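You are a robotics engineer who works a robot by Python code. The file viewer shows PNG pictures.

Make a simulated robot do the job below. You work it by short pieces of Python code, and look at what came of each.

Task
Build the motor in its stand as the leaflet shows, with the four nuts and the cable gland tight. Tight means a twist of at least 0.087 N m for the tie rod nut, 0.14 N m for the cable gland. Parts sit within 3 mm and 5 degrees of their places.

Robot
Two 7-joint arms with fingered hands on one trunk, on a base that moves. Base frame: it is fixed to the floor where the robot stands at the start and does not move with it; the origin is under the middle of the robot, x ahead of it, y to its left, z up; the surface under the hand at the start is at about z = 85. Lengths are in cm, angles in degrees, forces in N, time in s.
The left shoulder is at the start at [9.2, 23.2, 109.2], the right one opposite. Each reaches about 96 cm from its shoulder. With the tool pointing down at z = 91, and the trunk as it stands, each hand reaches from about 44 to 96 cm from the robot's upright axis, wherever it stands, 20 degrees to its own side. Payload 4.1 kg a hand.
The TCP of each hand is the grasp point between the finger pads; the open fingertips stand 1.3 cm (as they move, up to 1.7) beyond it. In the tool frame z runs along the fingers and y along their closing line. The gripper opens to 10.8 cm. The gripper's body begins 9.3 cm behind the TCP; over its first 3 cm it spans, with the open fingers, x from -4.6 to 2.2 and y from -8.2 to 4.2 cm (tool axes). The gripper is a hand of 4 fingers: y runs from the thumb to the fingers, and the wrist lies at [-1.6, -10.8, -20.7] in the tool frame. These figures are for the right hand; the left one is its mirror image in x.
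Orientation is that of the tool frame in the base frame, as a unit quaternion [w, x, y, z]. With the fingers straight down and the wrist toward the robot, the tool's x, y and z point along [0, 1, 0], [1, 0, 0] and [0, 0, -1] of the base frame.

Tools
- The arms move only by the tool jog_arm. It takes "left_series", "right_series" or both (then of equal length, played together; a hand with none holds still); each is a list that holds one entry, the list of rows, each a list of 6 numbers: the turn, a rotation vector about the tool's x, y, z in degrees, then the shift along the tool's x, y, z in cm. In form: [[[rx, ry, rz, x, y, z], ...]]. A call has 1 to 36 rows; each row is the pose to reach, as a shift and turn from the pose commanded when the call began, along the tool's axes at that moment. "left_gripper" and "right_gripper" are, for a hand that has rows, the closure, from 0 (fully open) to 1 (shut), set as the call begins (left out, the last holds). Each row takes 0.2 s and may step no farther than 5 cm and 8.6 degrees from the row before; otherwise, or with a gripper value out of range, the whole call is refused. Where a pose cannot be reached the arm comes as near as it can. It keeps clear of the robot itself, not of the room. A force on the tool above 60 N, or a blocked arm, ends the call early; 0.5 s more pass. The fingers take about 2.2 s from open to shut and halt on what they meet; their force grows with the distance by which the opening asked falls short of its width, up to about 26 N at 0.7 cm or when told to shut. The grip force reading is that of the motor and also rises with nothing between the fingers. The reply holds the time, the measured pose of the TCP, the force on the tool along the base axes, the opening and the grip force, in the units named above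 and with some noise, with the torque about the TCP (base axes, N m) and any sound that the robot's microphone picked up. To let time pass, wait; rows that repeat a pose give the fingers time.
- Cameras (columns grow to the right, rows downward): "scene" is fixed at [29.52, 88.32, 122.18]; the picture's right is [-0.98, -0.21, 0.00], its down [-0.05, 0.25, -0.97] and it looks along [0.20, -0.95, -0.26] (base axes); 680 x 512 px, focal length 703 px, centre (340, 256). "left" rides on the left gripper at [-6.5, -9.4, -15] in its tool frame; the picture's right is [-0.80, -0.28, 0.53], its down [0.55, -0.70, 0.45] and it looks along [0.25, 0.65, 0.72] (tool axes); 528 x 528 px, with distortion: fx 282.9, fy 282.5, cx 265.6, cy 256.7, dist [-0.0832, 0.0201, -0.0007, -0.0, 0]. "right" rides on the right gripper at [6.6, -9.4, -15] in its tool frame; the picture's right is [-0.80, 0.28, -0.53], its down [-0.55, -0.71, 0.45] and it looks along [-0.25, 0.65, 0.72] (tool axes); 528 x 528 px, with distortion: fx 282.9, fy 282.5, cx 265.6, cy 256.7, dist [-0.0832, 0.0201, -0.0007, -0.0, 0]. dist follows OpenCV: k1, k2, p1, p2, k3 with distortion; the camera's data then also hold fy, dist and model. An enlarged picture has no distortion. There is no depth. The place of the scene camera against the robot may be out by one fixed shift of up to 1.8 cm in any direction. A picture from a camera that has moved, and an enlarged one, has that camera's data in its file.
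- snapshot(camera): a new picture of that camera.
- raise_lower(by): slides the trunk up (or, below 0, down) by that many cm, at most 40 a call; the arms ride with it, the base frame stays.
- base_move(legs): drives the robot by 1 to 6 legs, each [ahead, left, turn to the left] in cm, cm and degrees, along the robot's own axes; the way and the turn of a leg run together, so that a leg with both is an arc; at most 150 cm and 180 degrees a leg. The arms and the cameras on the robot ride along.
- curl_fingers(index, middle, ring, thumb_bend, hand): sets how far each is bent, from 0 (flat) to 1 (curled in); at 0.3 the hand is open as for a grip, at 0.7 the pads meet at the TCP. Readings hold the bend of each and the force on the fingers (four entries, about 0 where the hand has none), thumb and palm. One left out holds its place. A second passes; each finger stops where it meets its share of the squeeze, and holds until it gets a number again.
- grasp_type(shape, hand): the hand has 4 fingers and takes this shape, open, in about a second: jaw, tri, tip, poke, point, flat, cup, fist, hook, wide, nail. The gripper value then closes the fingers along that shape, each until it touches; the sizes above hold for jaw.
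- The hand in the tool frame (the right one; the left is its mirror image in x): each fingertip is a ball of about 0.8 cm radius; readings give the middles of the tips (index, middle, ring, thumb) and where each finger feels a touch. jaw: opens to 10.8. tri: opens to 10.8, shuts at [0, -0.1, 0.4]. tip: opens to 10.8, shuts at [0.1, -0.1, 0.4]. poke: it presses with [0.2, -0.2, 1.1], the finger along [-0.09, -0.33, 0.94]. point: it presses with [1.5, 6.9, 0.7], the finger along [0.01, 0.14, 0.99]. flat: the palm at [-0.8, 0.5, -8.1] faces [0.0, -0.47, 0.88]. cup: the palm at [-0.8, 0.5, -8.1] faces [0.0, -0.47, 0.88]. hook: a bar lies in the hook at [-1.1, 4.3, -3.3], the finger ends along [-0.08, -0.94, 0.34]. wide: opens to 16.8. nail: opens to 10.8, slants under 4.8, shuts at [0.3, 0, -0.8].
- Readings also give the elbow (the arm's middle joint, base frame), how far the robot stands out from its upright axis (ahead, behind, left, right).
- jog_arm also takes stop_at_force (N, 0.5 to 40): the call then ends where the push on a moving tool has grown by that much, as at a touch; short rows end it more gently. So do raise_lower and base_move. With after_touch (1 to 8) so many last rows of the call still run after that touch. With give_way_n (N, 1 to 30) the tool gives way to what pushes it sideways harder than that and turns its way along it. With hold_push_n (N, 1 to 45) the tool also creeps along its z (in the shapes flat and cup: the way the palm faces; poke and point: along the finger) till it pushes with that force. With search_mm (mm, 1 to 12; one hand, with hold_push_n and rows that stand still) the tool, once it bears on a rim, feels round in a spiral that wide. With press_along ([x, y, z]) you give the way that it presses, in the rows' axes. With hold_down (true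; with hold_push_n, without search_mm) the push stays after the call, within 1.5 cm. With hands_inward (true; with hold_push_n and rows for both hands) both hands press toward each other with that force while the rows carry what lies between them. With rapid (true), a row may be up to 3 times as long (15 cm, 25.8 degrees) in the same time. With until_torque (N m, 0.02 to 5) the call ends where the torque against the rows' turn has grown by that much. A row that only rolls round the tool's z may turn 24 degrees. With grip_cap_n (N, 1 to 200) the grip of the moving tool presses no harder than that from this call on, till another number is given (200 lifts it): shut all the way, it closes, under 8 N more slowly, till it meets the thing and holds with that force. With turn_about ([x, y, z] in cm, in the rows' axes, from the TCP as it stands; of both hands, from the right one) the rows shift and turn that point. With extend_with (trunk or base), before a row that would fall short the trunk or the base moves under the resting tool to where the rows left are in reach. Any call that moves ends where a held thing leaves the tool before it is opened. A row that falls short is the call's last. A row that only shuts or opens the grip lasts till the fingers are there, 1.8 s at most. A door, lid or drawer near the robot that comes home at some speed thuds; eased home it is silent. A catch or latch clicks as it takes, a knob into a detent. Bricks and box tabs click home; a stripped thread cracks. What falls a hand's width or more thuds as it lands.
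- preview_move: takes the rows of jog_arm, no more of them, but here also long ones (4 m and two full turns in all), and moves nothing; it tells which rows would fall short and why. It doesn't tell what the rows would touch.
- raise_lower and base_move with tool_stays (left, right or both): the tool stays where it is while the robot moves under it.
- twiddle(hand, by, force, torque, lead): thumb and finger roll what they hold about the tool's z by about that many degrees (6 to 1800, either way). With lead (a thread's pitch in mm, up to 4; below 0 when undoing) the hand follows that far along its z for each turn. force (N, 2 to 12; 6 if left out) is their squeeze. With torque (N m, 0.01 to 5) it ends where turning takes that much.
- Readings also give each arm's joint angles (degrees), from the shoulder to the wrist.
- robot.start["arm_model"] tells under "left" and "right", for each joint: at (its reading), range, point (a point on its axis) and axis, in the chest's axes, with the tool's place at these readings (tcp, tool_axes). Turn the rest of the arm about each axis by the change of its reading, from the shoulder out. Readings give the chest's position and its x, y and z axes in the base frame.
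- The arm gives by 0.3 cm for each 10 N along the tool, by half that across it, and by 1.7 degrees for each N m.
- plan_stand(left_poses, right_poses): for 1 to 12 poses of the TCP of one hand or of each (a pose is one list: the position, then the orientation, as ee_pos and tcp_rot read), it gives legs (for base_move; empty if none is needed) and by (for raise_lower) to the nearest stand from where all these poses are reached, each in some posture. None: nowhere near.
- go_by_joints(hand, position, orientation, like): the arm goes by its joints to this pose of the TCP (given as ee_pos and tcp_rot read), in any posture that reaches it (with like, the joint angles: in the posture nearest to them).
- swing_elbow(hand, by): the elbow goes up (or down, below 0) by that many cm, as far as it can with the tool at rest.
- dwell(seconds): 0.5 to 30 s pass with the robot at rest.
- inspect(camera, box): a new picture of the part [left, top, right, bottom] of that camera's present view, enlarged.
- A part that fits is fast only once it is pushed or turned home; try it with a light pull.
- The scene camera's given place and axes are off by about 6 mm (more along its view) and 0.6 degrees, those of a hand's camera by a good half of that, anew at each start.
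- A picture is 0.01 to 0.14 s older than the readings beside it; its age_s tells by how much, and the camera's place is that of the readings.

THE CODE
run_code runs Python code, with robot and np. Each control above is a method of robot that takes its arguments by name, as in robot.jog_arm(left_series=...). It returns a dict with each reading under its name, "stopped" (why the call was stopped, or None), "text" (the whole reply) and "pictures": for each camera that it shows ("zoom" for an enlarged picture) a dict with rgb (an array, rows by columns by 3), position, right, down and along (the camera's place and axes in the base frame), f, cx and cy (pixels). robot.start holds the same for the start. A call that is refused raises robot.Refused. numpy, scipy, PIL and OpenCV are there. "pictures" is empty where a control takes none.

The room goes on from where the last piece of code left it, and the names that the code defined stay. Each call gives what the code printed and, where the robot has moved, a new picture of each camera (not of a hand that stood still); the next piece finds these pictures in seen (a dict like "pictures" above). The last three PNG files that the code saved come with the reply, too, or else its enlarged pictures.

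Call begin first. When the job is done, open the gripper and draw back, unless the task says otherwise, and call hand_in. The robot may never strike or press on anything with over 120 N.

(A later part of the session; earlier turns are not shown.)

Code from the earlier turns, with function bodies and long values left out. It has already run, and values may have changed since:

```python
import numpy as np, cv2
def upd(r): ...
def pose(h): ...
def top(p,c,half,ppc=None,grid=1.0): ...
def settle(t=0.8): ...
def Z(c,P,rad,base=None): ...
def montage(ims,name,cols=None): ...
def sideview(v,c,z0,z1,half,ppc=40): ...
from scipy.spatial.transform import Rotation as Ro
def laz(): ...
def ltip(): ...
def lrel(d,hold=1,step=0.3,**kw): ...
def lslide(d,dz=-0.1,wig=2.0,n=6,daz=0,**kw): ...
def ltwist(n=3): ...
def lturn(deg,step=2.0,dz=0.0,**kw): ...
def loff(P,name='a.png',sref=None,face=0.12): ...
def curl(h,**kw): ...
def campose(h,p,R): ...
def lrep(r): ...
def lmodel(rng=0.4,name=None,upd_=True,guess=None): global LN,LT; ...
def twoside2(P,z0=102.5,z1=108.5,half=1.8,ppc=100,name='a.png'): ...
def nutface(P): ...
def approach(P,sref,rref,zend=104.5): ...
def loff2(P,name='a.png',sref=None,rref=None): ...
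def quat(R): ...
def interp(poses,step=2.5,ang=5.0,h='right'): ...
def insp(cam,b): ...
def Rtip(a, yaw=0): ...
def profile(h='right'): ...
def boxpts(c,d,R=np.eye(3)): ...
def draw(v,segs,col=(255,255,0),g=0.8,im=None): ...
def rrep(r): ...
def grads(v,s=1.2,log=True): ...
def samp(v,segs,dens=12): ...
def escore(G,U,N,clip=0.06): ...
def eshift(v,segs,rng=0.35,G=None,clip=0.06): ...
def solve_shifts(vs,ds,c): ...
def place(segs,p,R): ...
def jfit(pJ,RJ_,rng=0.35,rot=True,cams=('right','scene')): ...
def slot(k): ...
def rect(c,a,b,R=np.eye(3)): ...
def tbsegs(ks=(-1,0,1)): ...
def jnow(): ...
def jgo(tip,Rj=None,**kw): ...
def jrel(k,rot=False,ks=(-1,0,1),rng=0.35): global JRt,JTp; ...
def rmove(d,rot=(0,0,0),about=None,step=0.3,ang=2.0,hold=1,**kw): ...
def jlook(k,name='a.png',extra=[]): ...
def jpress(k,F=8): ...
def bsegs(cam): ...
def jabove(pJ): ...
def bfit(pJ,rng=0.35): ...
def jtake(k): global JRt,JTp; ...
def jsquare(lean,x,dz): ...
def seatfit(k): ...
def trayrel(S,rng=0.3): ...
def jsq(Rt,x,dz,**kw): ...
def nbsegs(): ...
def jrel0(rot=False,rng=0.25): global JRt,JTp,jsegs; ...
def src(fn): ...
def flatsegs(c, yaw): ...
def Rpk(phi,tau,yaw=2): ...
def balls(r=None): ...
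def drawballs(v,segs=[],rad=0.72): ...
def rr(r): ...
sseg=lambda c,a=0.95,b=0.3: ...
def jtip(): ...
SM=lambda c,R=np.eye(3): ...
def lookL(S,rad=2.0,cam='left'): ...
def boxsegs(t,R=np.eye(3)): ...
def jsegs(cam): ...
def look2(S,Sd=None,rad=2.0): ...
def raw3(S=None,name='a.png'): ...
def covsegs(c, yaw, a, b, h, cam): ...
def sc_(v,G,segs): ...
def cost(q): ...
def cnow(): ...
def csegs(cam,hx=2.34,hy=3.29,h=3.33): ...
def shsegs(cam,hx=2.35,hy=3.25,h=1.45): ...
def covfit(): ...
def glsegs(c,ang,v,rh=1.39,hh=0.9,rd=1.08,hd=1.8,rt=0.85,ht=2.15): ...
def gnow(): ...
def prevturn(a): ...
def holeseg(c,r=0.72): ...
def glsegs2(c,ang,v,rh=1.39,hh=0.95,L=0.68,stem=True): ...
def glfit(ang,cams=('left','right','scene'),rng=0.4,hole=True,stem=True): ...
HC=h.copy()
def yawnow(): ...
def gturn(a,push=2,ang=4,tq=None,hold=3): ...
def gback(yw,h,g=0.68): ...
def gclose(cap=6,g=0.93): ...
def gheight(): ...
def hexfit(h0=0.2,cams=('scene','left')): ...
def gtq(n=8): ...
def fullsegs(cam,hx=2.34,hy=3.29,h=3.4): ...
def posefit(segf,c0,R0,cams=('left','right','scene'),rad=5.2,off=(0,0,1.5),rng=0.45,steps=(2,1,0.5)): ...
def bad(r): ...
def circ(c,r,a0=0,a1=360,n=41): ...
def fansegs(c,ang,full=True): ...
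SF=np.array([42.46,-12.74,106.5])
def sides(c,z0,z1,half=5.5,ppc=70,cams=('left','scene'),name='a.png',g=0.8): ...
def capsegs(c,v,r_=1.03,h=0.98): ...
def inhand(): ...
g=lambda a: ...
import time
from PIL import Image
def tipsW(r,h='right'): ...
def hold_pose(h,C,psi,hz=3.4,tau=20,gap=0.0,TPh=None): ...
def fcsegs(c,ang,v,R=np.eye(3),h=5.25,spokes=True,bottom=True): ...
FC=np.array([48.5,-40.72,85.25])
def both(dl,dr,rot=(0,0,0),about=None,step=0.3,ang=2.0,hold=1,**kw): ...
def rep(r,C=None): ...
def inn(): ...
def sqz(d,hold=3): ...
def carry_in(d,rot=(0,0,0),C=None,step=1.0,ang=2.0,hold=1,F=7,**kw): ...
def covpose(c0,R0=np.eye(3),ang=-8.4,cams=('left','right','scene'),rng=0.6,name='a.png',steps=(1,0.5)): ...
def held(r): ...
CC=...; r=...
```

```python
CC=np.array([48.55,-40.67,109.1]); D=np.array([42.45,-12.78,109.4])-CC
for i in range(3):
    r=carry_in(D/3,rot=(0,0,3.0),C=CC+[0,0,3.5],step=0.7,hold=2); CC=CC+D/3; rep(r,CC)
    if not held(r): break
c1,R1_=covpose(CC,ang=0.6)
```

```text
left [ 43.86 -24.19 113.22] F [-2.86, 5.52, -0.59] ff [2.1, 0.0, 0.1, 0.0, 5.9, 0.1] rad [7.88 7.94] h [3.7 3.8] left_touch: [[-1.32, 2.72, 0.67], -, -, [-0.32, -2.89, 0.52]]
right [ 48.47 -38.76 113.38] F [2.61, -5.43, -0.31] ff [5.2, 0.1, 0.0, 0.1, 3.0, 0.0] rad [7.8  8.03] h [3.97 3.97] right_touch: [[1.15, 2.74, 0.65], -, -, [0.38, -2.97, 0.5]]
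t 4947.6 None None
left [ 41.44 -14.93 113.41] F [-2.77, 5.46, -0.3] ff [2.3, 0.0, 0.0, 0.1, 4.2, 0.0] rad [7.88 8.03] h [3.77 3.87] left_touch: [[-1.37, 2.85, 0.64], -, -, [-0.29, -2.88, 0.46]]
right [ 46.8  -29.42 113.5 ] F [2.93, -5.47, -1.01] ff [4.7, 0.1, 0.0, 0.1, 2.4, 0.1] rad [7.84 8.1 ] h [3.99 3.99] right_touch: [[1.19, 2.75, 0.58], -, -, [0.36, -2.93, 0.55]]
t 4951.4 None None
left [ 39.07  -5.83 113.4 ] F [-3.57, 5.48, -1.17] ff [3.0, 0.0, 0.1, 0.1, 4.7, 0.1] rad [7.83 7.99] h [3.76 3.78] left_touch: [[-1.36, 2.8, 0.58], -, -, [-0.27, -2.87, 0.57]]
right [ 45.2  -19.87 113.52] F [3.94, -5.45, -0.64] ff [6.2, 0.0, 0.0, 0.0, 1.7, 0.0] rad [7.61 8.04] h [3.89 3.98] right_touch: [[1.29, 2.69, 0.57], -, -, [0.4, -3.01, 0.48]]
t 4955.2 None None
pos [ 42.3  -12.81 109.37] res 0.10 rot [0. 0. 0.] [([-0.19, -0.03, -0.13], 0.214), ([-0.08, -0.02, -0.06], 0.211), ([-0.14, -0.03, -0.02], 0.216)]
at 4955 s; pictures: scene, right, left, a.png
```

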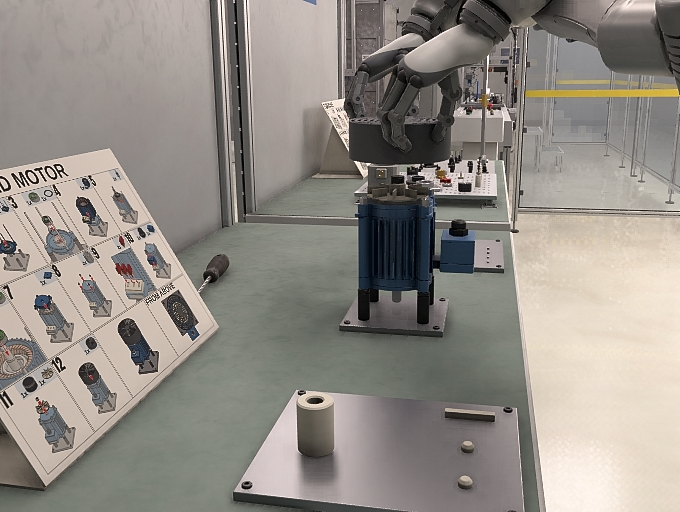

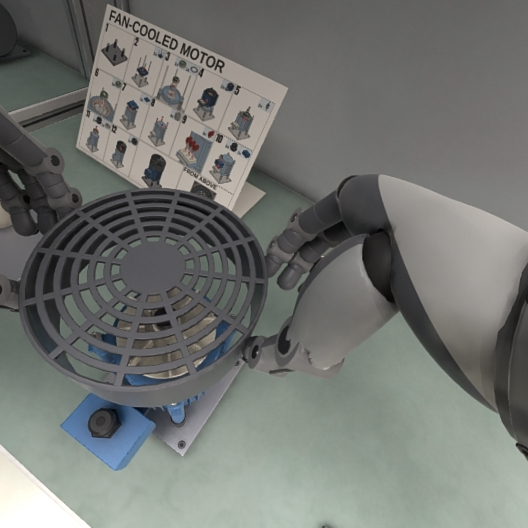

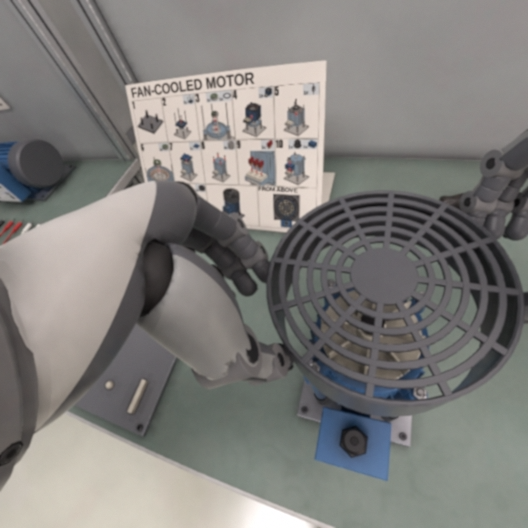

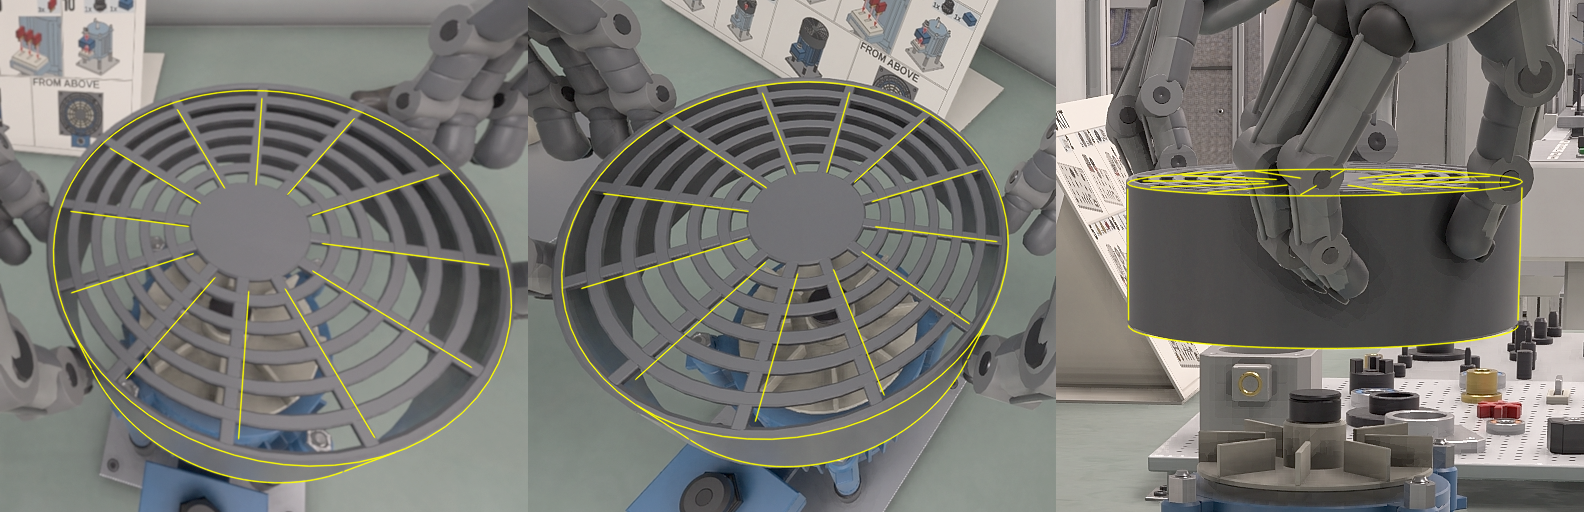

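```python
r=carry_in([0.1,0,-3.8],step=0.5,hold=2); CC=np.array([42.4,-12.8,105.55]); rep(r,CC)
def covfull(c0,ang0,cams=('left','right','scene'),h=5.3,name='a.png',rv0=(0,0)):
    vs=[Z(cm,c0+[0,0,1.5],10.5) for cm in cams]; Gs=[grads(v) for v in vs]; mid=np.array([0,0,3.])
    def ev(rv,rng=0.45):
        R=Ro.from_rotvec(np.radians([rv[0],rv[1],0])).as_matrix(); c=c0+mid-R@mid
        return R,c,[eshift(v,fcsegs(c,0,v,R,h=h,spokes=False)+[c+circ([0,0,h],2.0,0,360)@R.T],rng,G) for v,G in zip(vs,Gs)]
    rv=np.array(rv0,float)
    for st in (1.5,0.7,0.35):
        for ax in (0,1):
            cand=[rv+np.eye(2)[ax]*k*st for k in (-1,0,1)]; sc=[sum(o[1] for o in ev(c_)[2]) for c_ in cand]; rv=cand[int(np.argmax(sc))]
    R,c,out=ev(rv); x,rs_=solve_shifts(vs,[o[0] for o in out],c)
    angs=[]
    for v,G,o in list(zip(vs,Gs,out)):
        if v['rgb'].shape[1]>600: continue
        best=[]
        for a in np.arange(ang0-6,ang0+6,0.25):
            S=[]
            for k in range(12):
                t=np.radians(a+30*k); e=np.array([np.cos(t),np.sin(t),0]); n=np.array([-e[1],e[0],0])
                for s in (-1,1): S.append(c+o[0]+np.array([e*r_+n*0.15*s+[0,0,h] for r_ in np.linspace(3,6.8,6)])@R.T)
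            U,N=samp(v,S); best.append(float(escore(G,U[None],N,0.06)[0]))
        angs.append(np.arange(ang0-6,ang0+6,0.25)[int(np.argmax(best))])
    print('pos',(c+x).round(2),'res %.2f'%rs_,'tilt',rv.round(1),'spokes',np.round(angs,1),[(o[0].round(2).tolist(),round(o[1],3)) for o in out])
    a=np.mean(angs) if angs else ang0
    ims=[draw(v,fcsegs(c+o[0],a,v,R,h=h),g=0.7) for v,o in zip(vs,out)]
    montage([im[:512,:528] if im.shape[1]<600 else im[:512,76:604] for im in ims],name,3)
    covfull.vs=vs; covfull.out=out; covfull.c=c; covfull.Gs=Gs
    return c+x,rv,a
t0=time.time(); c1,rv1,a1=covfull(CC,0.0); print(time.time()-t0)
sides(SF,100,112,half=9,ppc=50,cams=('scene',),name='b.png',g=0.7)
```

```text
left [ 39.15  -5.73 109.57] F [-4.04, 5.68, -0.84] ff [2.7, 0.0, 0.1, 0.0, 5.0, 0.1] rad [8.   7.98] h [3.69 3.8 ] left_touch: [[-1.3, 2.86, 0.57], -, -, [-0.37, -2.89, 0.57]]
right [ 45.31 -19.85 109.85] F [3.85, -6.21, -0.44] ff [5.6, 0.1, 0.0, 0.1, 2.4, 0.0] rad [7.69 7.97] h [4.07 4.02] right_touch: [[1.18, 2.7, 0.59], -, -, [0.41, -2.94, 0.5]]
t 4957.4 None None
pos [ 42.28 -12.72 105.75] res 0.23 tilt [-1.2  1.5] spokes [-1.2  1. ] [([0.08, 0.18, 0.12], 0.216), ([0.09, 0.15, 0.1], 0.212), ([-0.19, -0.07, 0.12], 0.202)]
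13.301307201385498
scene right dir [-0.99 -0.13  0.  ] cam z 121.4 centre px 450
at 4957 s; pictures: scene, right, left, a.png, b.png
```

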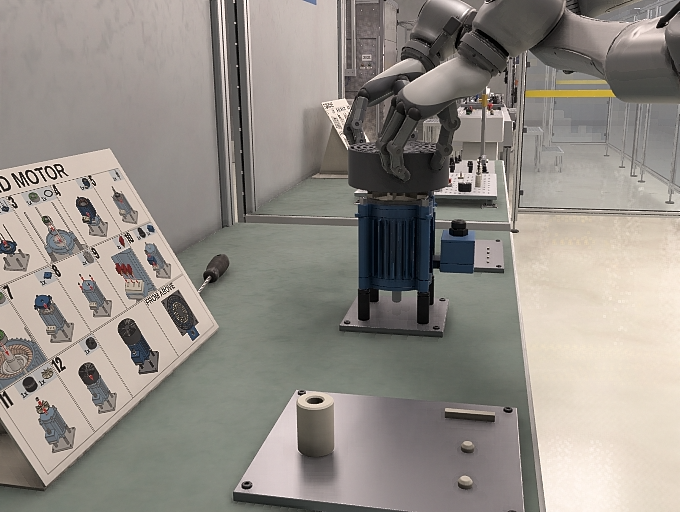

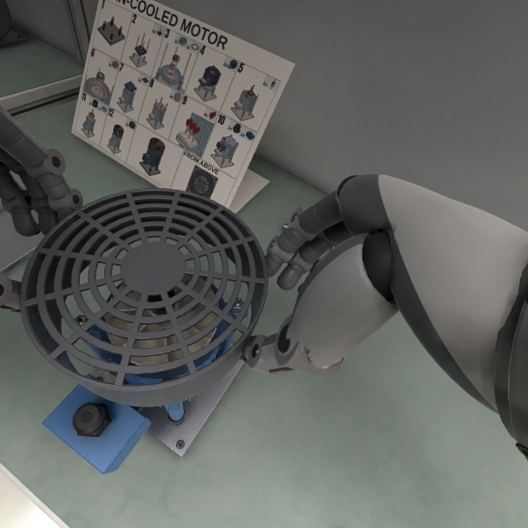

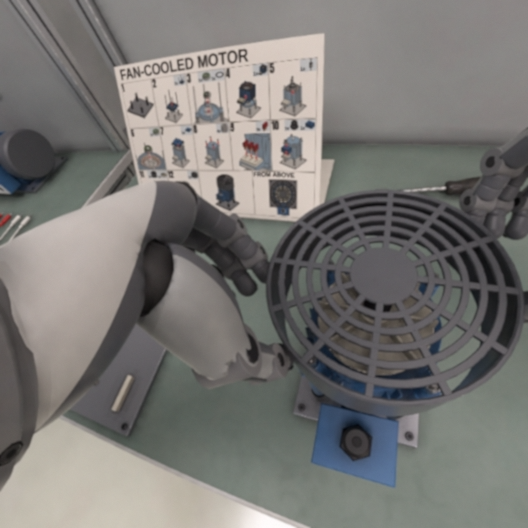

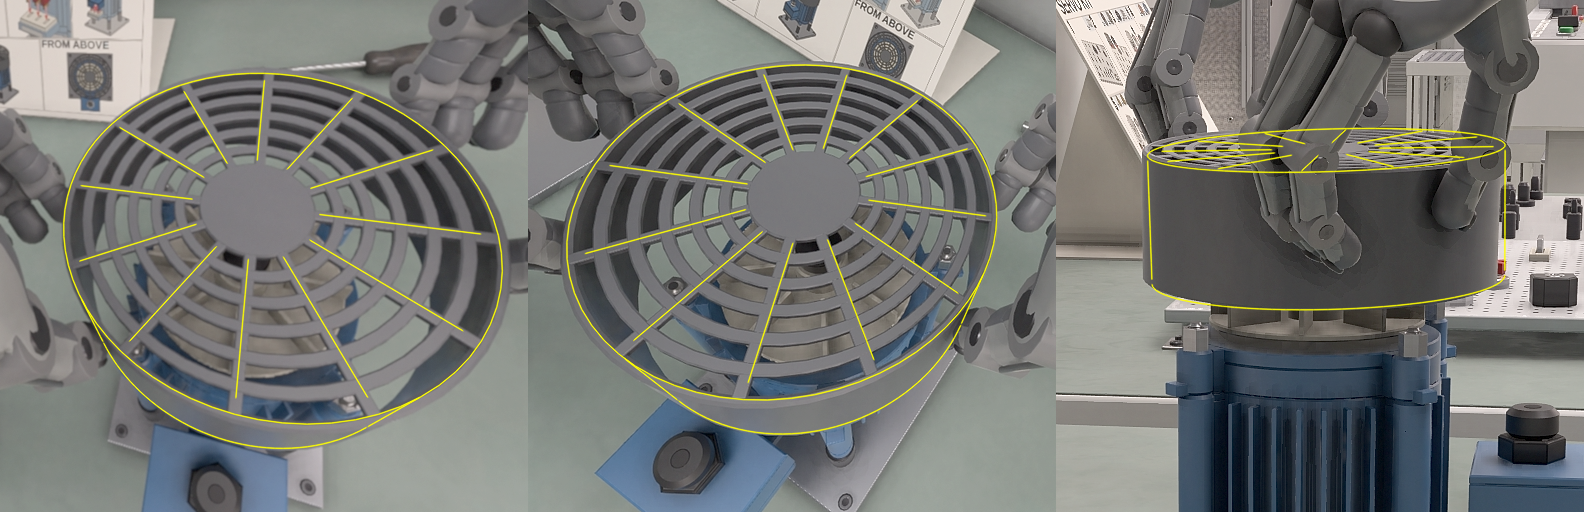

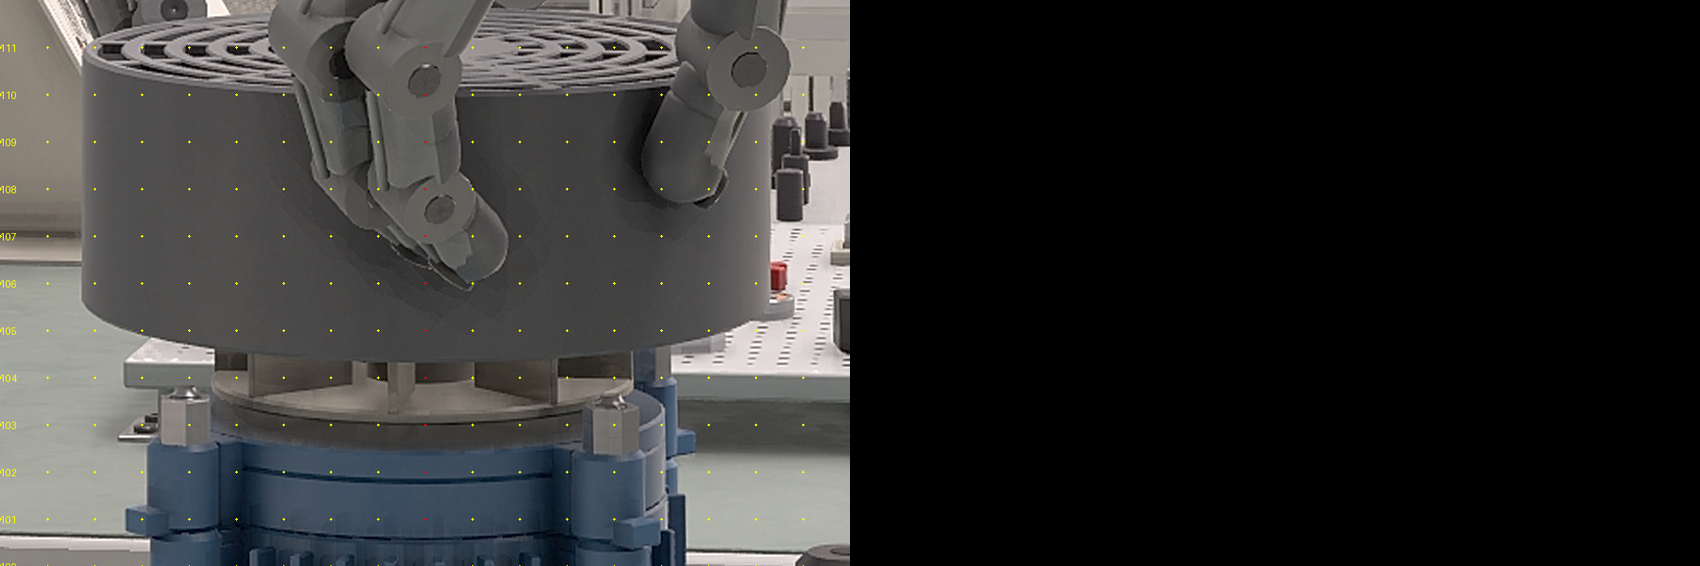

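```python
MC=np.array([42.45,-12.78])
ims=[]
for cm in ('left','right'):
    v=Z(cm,np.r_[MC,107.5],10.5); v=dict(v)
    S=[circ(np.r_[MC,110.92],7.3,0,360,73),circ(np.r_[MC,110.92],2.0,0,360)]
    d,sc=eshift(v,S,0.45); 
    # shift in the horizontal plane
    P=np.r_[MC,110.92]+d; cpos=np.array(v['position']); Q=cpos+(P-cpos)*(110.92-cpos[2])/(P[2]-cpos[2]); print(cm,'cover top offset',(Q[:2]-MC).round(2),round(sc,3))
    S2=[circ(np.r_[MC+6.15*np.array([np.cos(a),np.sin(a)]),104.3],0.55,0,360) for a in np.radians([45.7,135.7,225.7,315.7])]+[circ(np.r_[HC[:2],100.45],0.85,0,360),circ(np.r_[MC,106.85],1.03,0,360),circ(np.r_[MC,103.95],4.45,90,270)]
    im=draw(v,[s+d for s in S]+S2,g=0.7); ims.append(np.array(Image.fromarray(im).resize((900,900),Image.LANCZOS)))
montage(ims,'a.png',2)
```

```text
left cover top offset [0.06 0.16] 0.204
right cover top offset [-0.11  0.24] 0.218
at 4957 s; pictures: a.png
```

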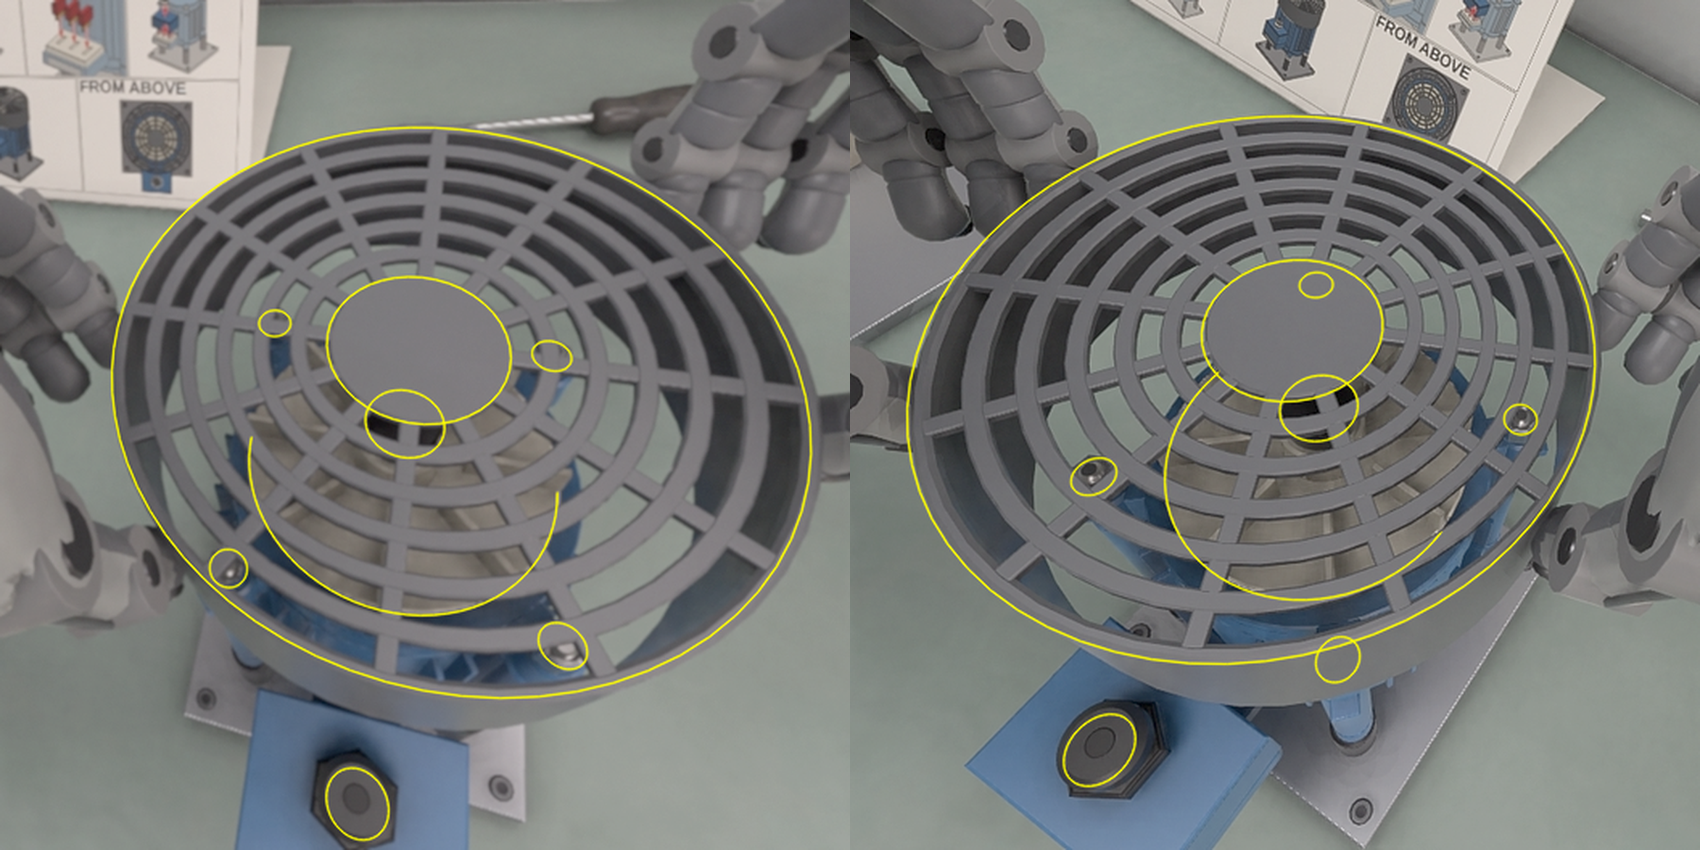

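```python
r=carry_in([0.03,-0.12,-0.8],rot=(1.0,0,0.5),C=np.r_[MC,105.6],step=0.3,hold=3); CC=np.r_[MC,104.8]; rep(r,CC)
def Fz(r): return np.array(r['left_mean force'])+np.array(r['right_mean force'])
print('sum',Fz(r).round(1))
for i in range(4):
    r=carry_in([0,0,-0.45],step=0.2,hold=4); CC=CC-[0,0,0.45]; print(CC[2].round(2),'sum',Fz(r).round(1),pose('left')[0].round(2),pose('right')[0].round(2),r.get('heard'))
    if Fz(r)[2]>0.6 or not held(r): break
sides(SF,99,111,half=9,ppc=50,cams=('scene',),name='b.png',g=0.7)
```

```text
left [ 39.25  -5.91 108.87] F [-3.83, 5.86, -0.23] ff [2.5, 0.1, 0.0, 0.0, 4.7, 0.0] rad [7.83 7.76] h [3.89 3.81] left_touch: [[-1.33, 2.78, 0.6], -, -, [-0.26, -2.77, 0.49]]
right [ 45.42 -19.99 108.75] F [4.17, -5.53, -0.94] ff [5.4, 0.0, 0.0, 0.0, 2.1, 0.1] rad [7.88 8.16] h [3.63 3.67] right_touch: [[1.19, 2.72, 0.64], -, -, [0.4, -2.87, 0.53]]
t 4958.9 None None
sum [ 0.3  0.3 -1.2]
104.35 sum [-0.2 -0.2 -1.1] [ 39.16  -6.06 108.42] [ 45.4  -20.2  108.36] None
103.9 sum [ 0.2  0.3 -1.1] [ 39.22  -5.91 108.09] [ 45.34 -20.06 107.87] None
103.45 sum [-0.1 -0.1 -0.9] [ 39.01  -6.07 107.58] [ 45.39 -20.12 107.48] None
103.0 sum [ 0.1 -0.3 -1. ] [ 39.01  -6.07 106.98] [ 45.35 -20.03 107.05] None
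scene right dir [-0.99 -0.13  0.  ] cam z 121.4 centre px 450
at 4966 s; pictures: scene, right, left, b.png
```

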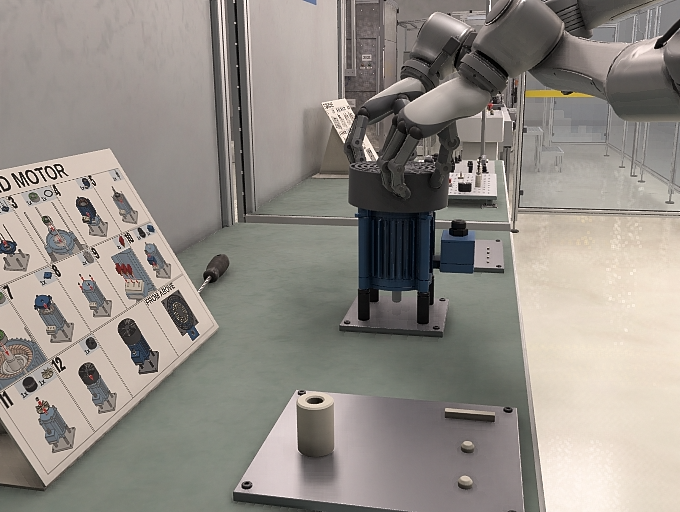

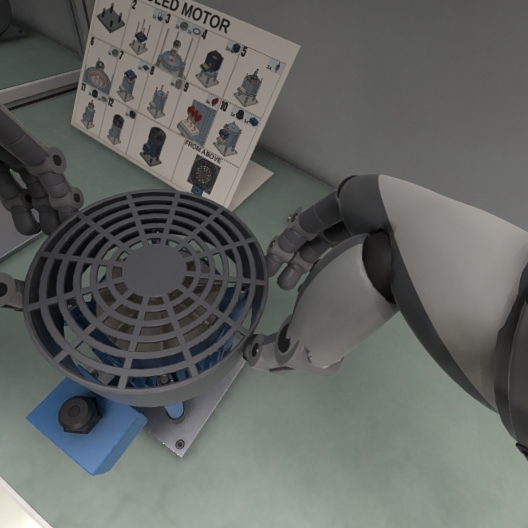

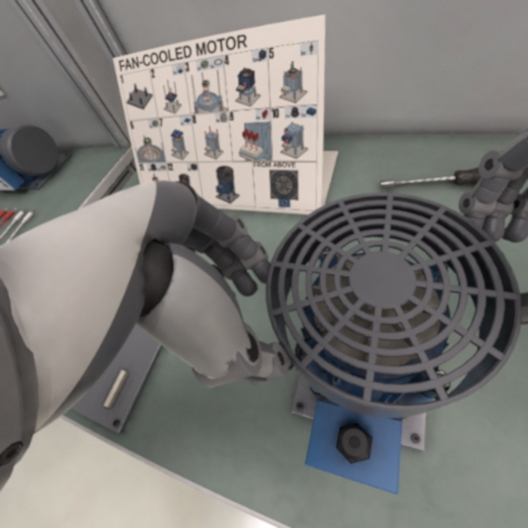

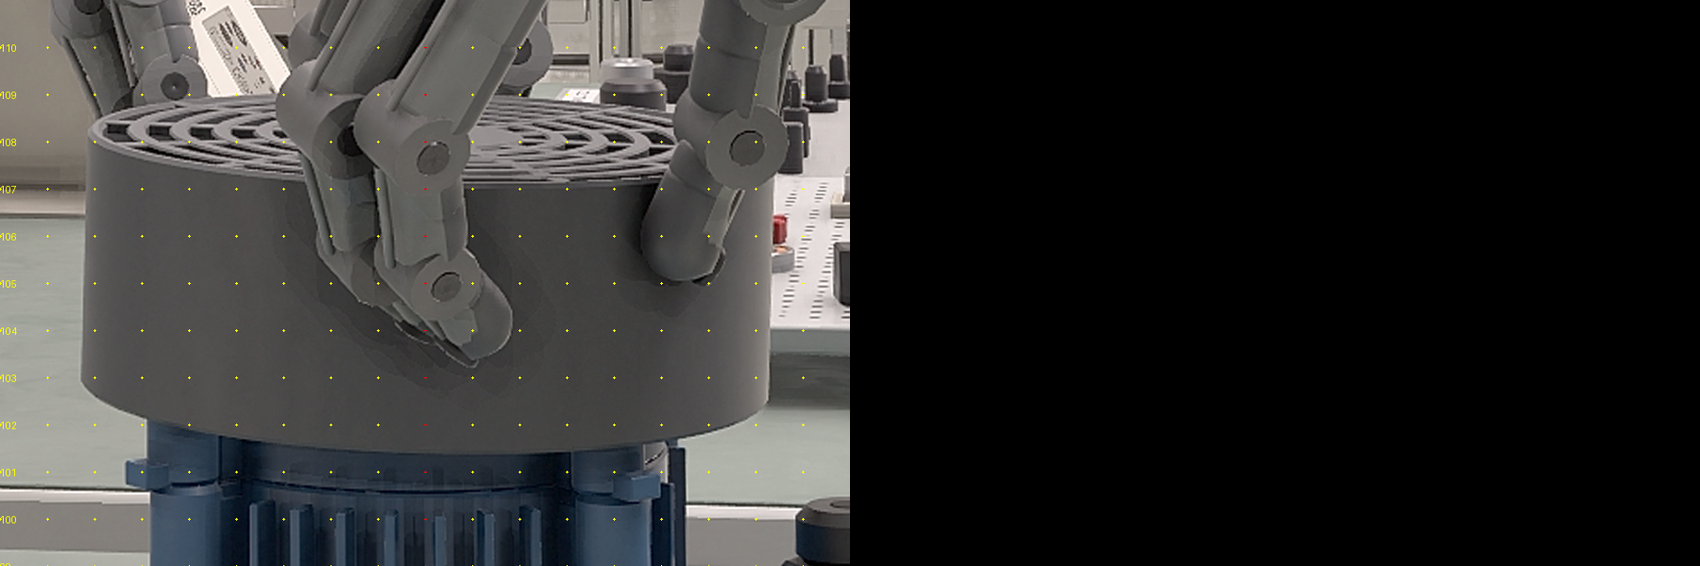

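```python
r=carry_in([0,0,-0.2],rot=(0,1.2,0),C=np.r_[MC,103.0],step=0.2,hold=4); CC=np.r_[MC,102.6]; print('sum',Fz(r).round(1))
for i in range(6):
    r=carry_in([0,0,-0.22],step=0.11,hold=4); CC=CC-[0,0,0.22]; print(CC[2].round(2),'sum',Fz(r).round(1),pose('left')[0].round(2),pose('right')[0].round(2),r.get('heard'))
    if Fz(r)[2]>1.5 or not held(r): break
rep(r,CC)
sides(SF,99,111,half=9,ppc=50,cams=('scene',),name='b.png',g=0.7)
```

```text
sum [ 0.1 -0.3 -1.7]
102.38 sum [-0.   0.1 -1.3] [ 39.2   -6.06 106.75] [ 45.55 -20.   106.44] None
left [ 39.2   -6.06 106.75] F [-3.46, 6.13, -0.3] ff [5.0, 0.0, 0.0, 0.0, 2.1, 0.1] rad [7.64 7.75] h [4.07 4.14] left_touch: [[-1.36, 2.97, 1.05], -, -, [-0.23, -3.09, 0.59]]
right [ 45.55 -20.   106.44] F [3.45, -5.99, -1.03] ff [6.4, 0.0, 0.0, 0.0, 1.0, 0.0] rad [7.93 8.22] h [3.87 3.81] right_touch: [[1.27, 3.08, 1.28], -, -, [0.29, -2.9, 0.5]]
t 4969.1 None None
scene right dir [-0.99 -0.13  0.  ] cam z 121.4 centre px 450
at 4969 s; pictures: scene, right, left, b.png
```

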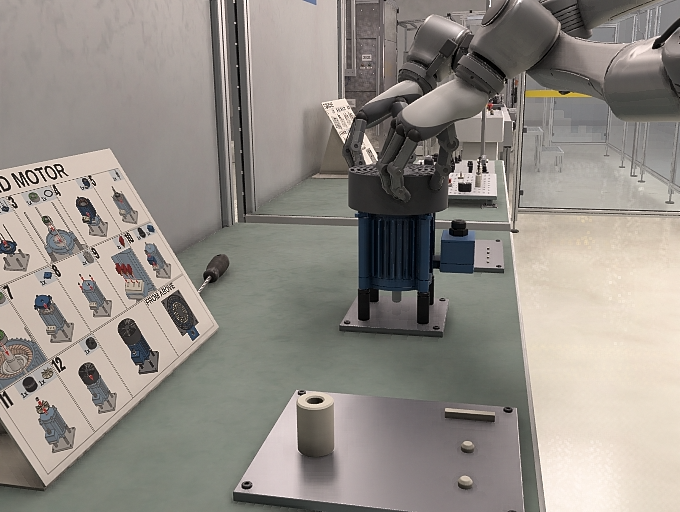

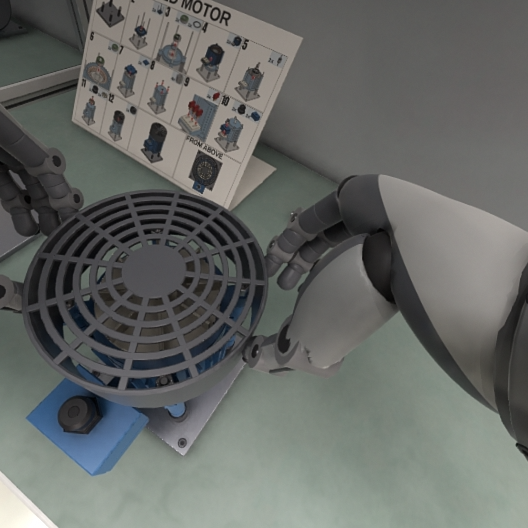

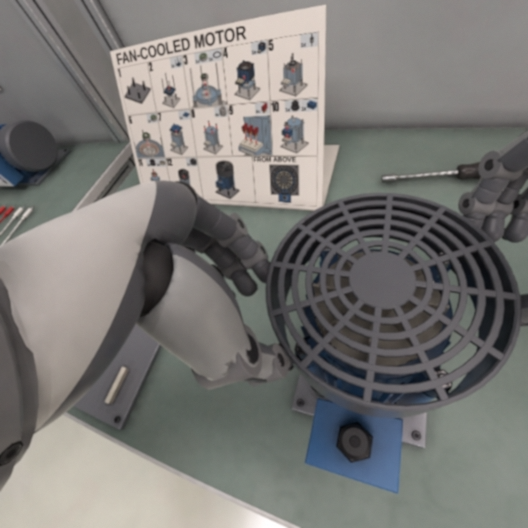

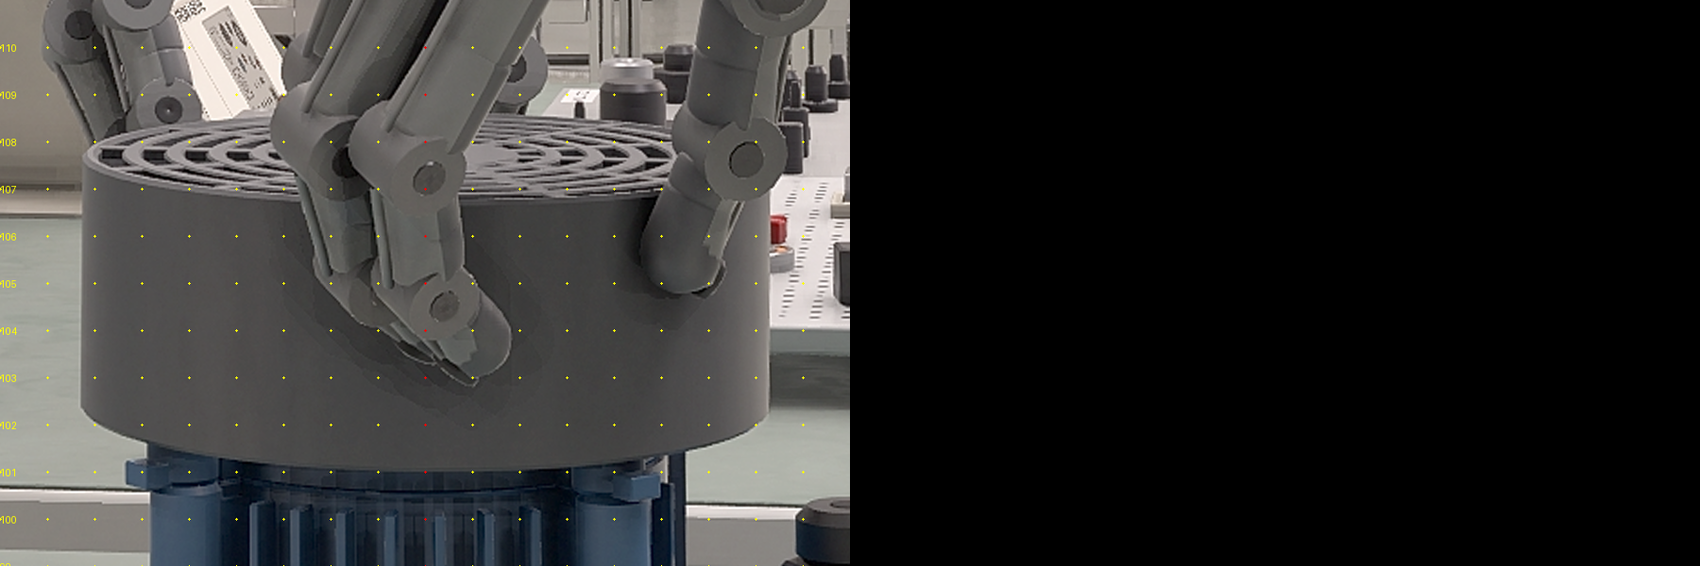

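```python
for i in range(6):
    r=carry_in([0,0,-0.2],step=0.1,hold=4); CC=CC-[0,0,0.2]; print(CC[2].round(2),'sum',Fz(r).round(1),pose('left')[0].round(2),pose('right')[0].round(2),r.get('heard'))
    if Fz(r)[2]>2.5 or r['stopped']: break
rep(r,CC)
sides(SF,99,111,half=9,ppc=50,cams=('scene',),name='b.png',g=0.7)
```

```text
102.18 sum [ 0.3  0.5 -1.4] [ 39.3   -6.08 106.48] [ 45.33 -19.91 106.27] None
101.98 sum [1.9 1.  4.4] [ 39.36  -6.03 106.45] [ 45.57 -19.94 106.35] snap
left [ 39.36  -6.03 106.45] F [-2.73, 6.55, 1.78] ff [2.7, 0.1, 0.0, 0.0, 3.7, 0.0] rad [7.72 7.73] h [4.15 4.19] left_touch: [[-1.26, 2.95, 0.89], -, -, [-0.05, -3.21, 1.1]]
right [ 45.57 -19.94 106.35] F [4.68, -5.6, 2.66] ff [6.5, 0.0, 0.1, 0.0, 0.3, 0.1] rad [8.07 8.17] h [3.99 4.11] right_touch: [[1.34, 3.09, 1.19], -, -, -]
t 4972.2 None snap
scene right dir [-0.99 -0.13  0.  ] cam z 121.4 centre px 450
at 4972 s; pictures: scene, left, b.png
```

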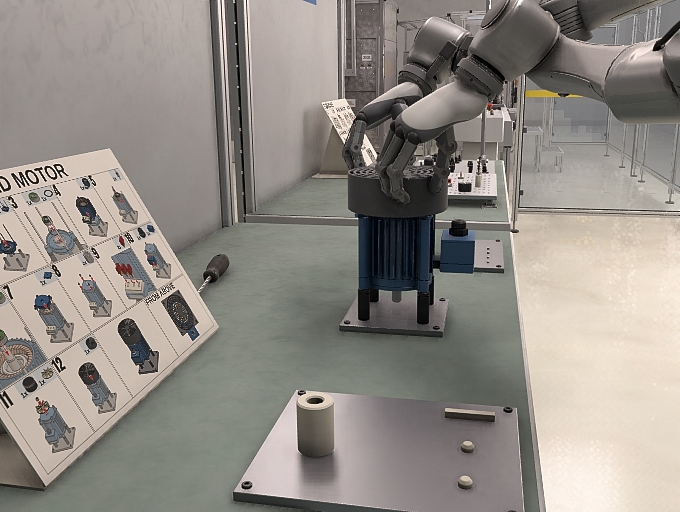

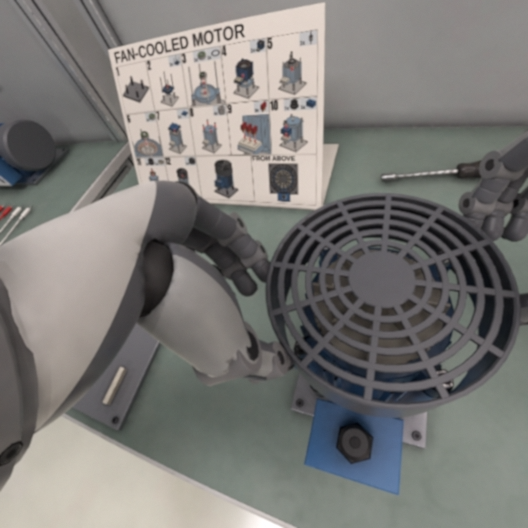

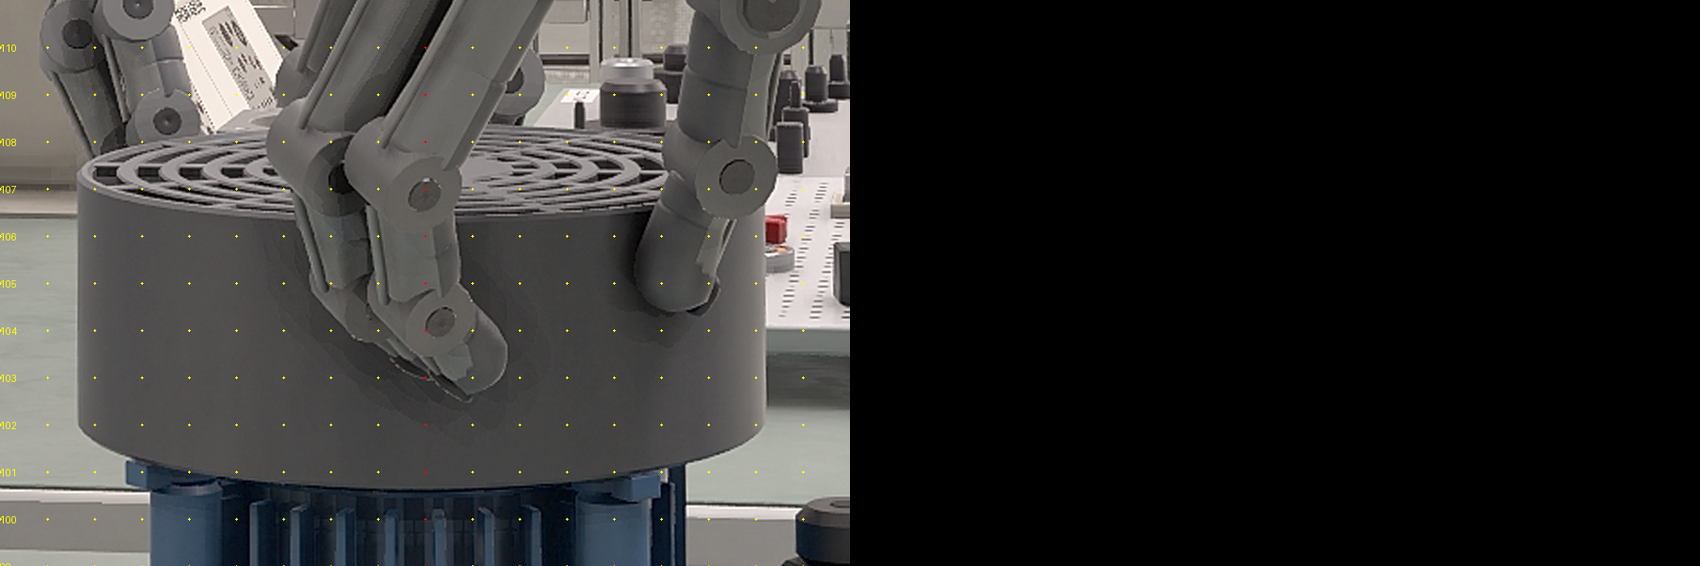

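```python
for i in range(4):
    r=carry_in([0,0,0.13],step=0.13,hold=4); print('sum',Fz(r).round(1),pose('left')[0].round(2),pose('right')[0].round(2),r.get('heard'))
    if Fz(r)[2]<-2.8: break
v=Z('scene',np.r_[MC,103],9); a=sideview(v,SF,99,109,9,45)
r=sqz(-1.5,hold=2); rep(r)
v=Z('scene',np.r_[MC,103],9); b=sideview(v,SF,99,109,9,45)
montage([a,b],'b.png',2)
```

```text
sum [ 2.6  0.3 -0.6] [ 39.38  -6.04 106.47] [ 45.54 -19.94 106.31] None
sum [ 3.5  0.1 -2.5] [ 39.35  -6.05 106.46] [ 45.54 -19.93 106.36] None
sum [ 4.   0.1 -5.2] [ 39.32  -6.09 106.67] [ 45.55 -19.95 106.38] None
left [ 38.49  -5.22 106.92] F [0.19, 0.08, 0.07] ff [0.0, 0.0, 0.0, 0.0, 0.1, 0.0]  
right [ 46.05 -21.15 106.39] F [-0.03, -0.18, -0.08] ff [0.1, 0.0, 0.0, 0.0, 0.0, 0.0]  
t 4979.2 None None
at 4979 s; pictures: scene, right, left, b.png
```

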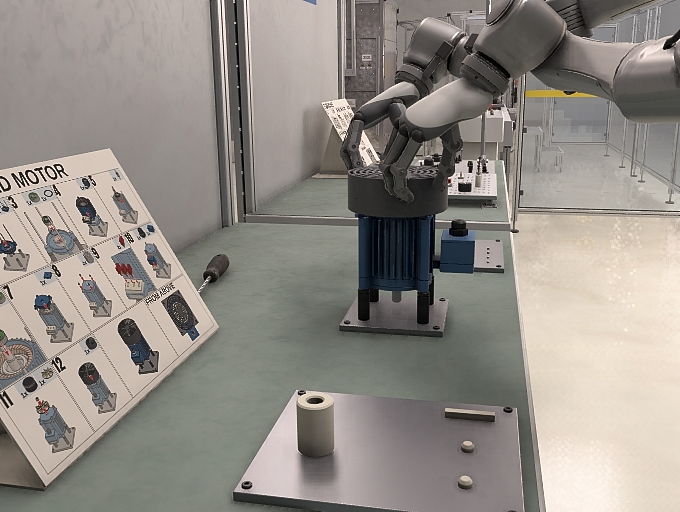

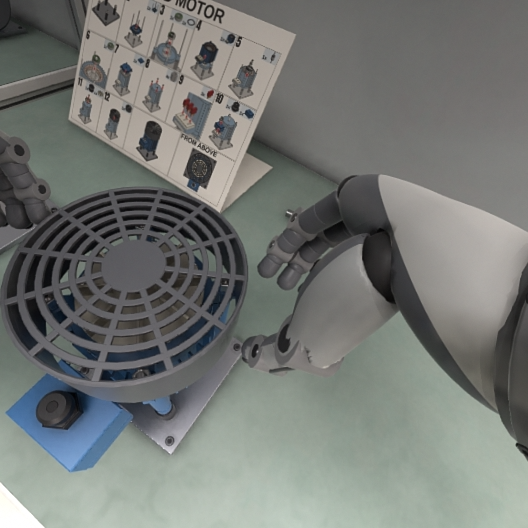

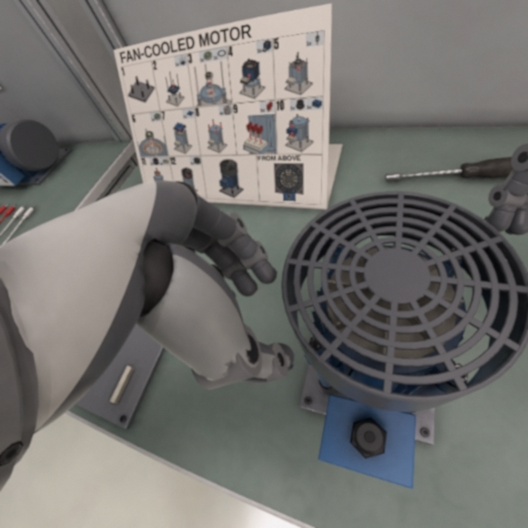

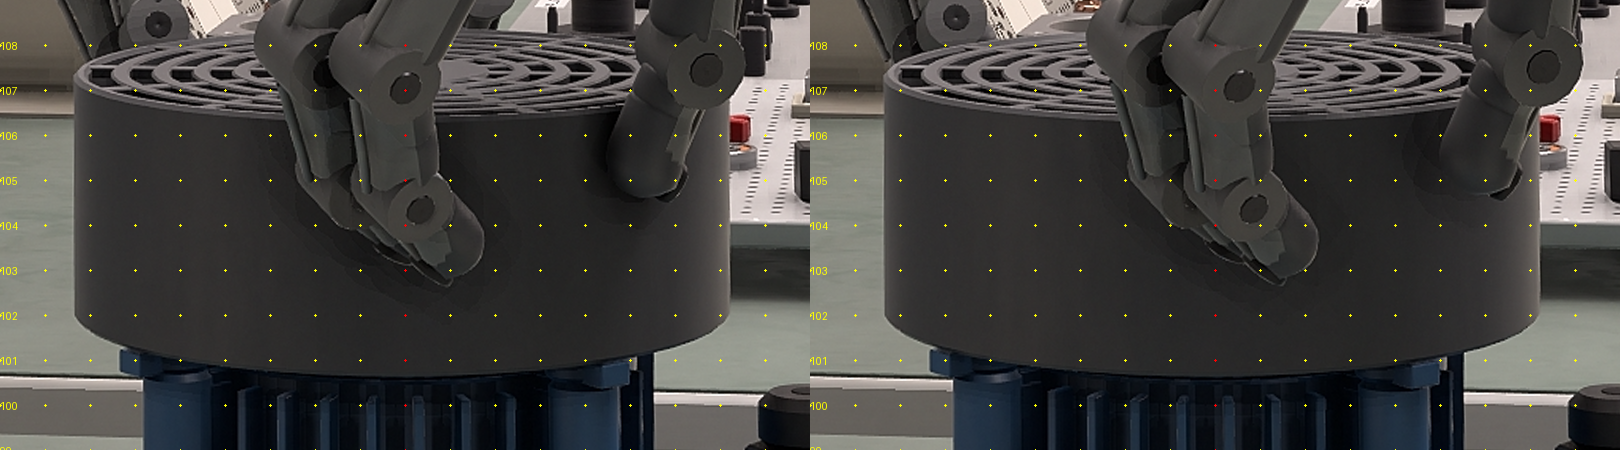

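```python
a=inn()
r=both(a*3+[0,0,1],-a*3+[0,0,1],step=1.0,hold=1)
r=both(a*2+[-2,0,13],-a*2+[-2,0,13],step=2.5,hold=2); rep(r)
ims=[]
for cm in ('left','right'):
    v=Z(cm,np.r_[MC,107.3],12); ims.append(np.array(top(v,np.r_[MC,107.3],13,ppc=26,grid=100)) if False else None)
    try:
        ims[-1]=top(v,np.r_[MC,107.3],13,ppc=26)
    except Exception as e: print(e)
montage(ims,'a.png',2)
v=robot.inspect(camera='scene',box=[0,290,230,490])['pictures']['zoom']; Image.fromarray(v['rgb']).save('b.png')
v=Z('scene',np.r_[MC[0]-2,MC[1],96],17); Image.fromarray(v['rgb']).save('c.png')
```

```text
left [ 34.82  -0.68 120.71] F [-0.02, 0.05, 0.27] ff [0.0, 0.0, 0.0, 0.0, 0.0, 0.0]  
right [ 46.2  -25.48 120.57] F [-0.39, 0.04, -0.1] ff [0.0, 0.0, 0.0, 0.0, 0.1, 0.0]  
t 4982.3 None None
at 4982 s; pictures: scene, right, left, a.png, b.png, c.png
```

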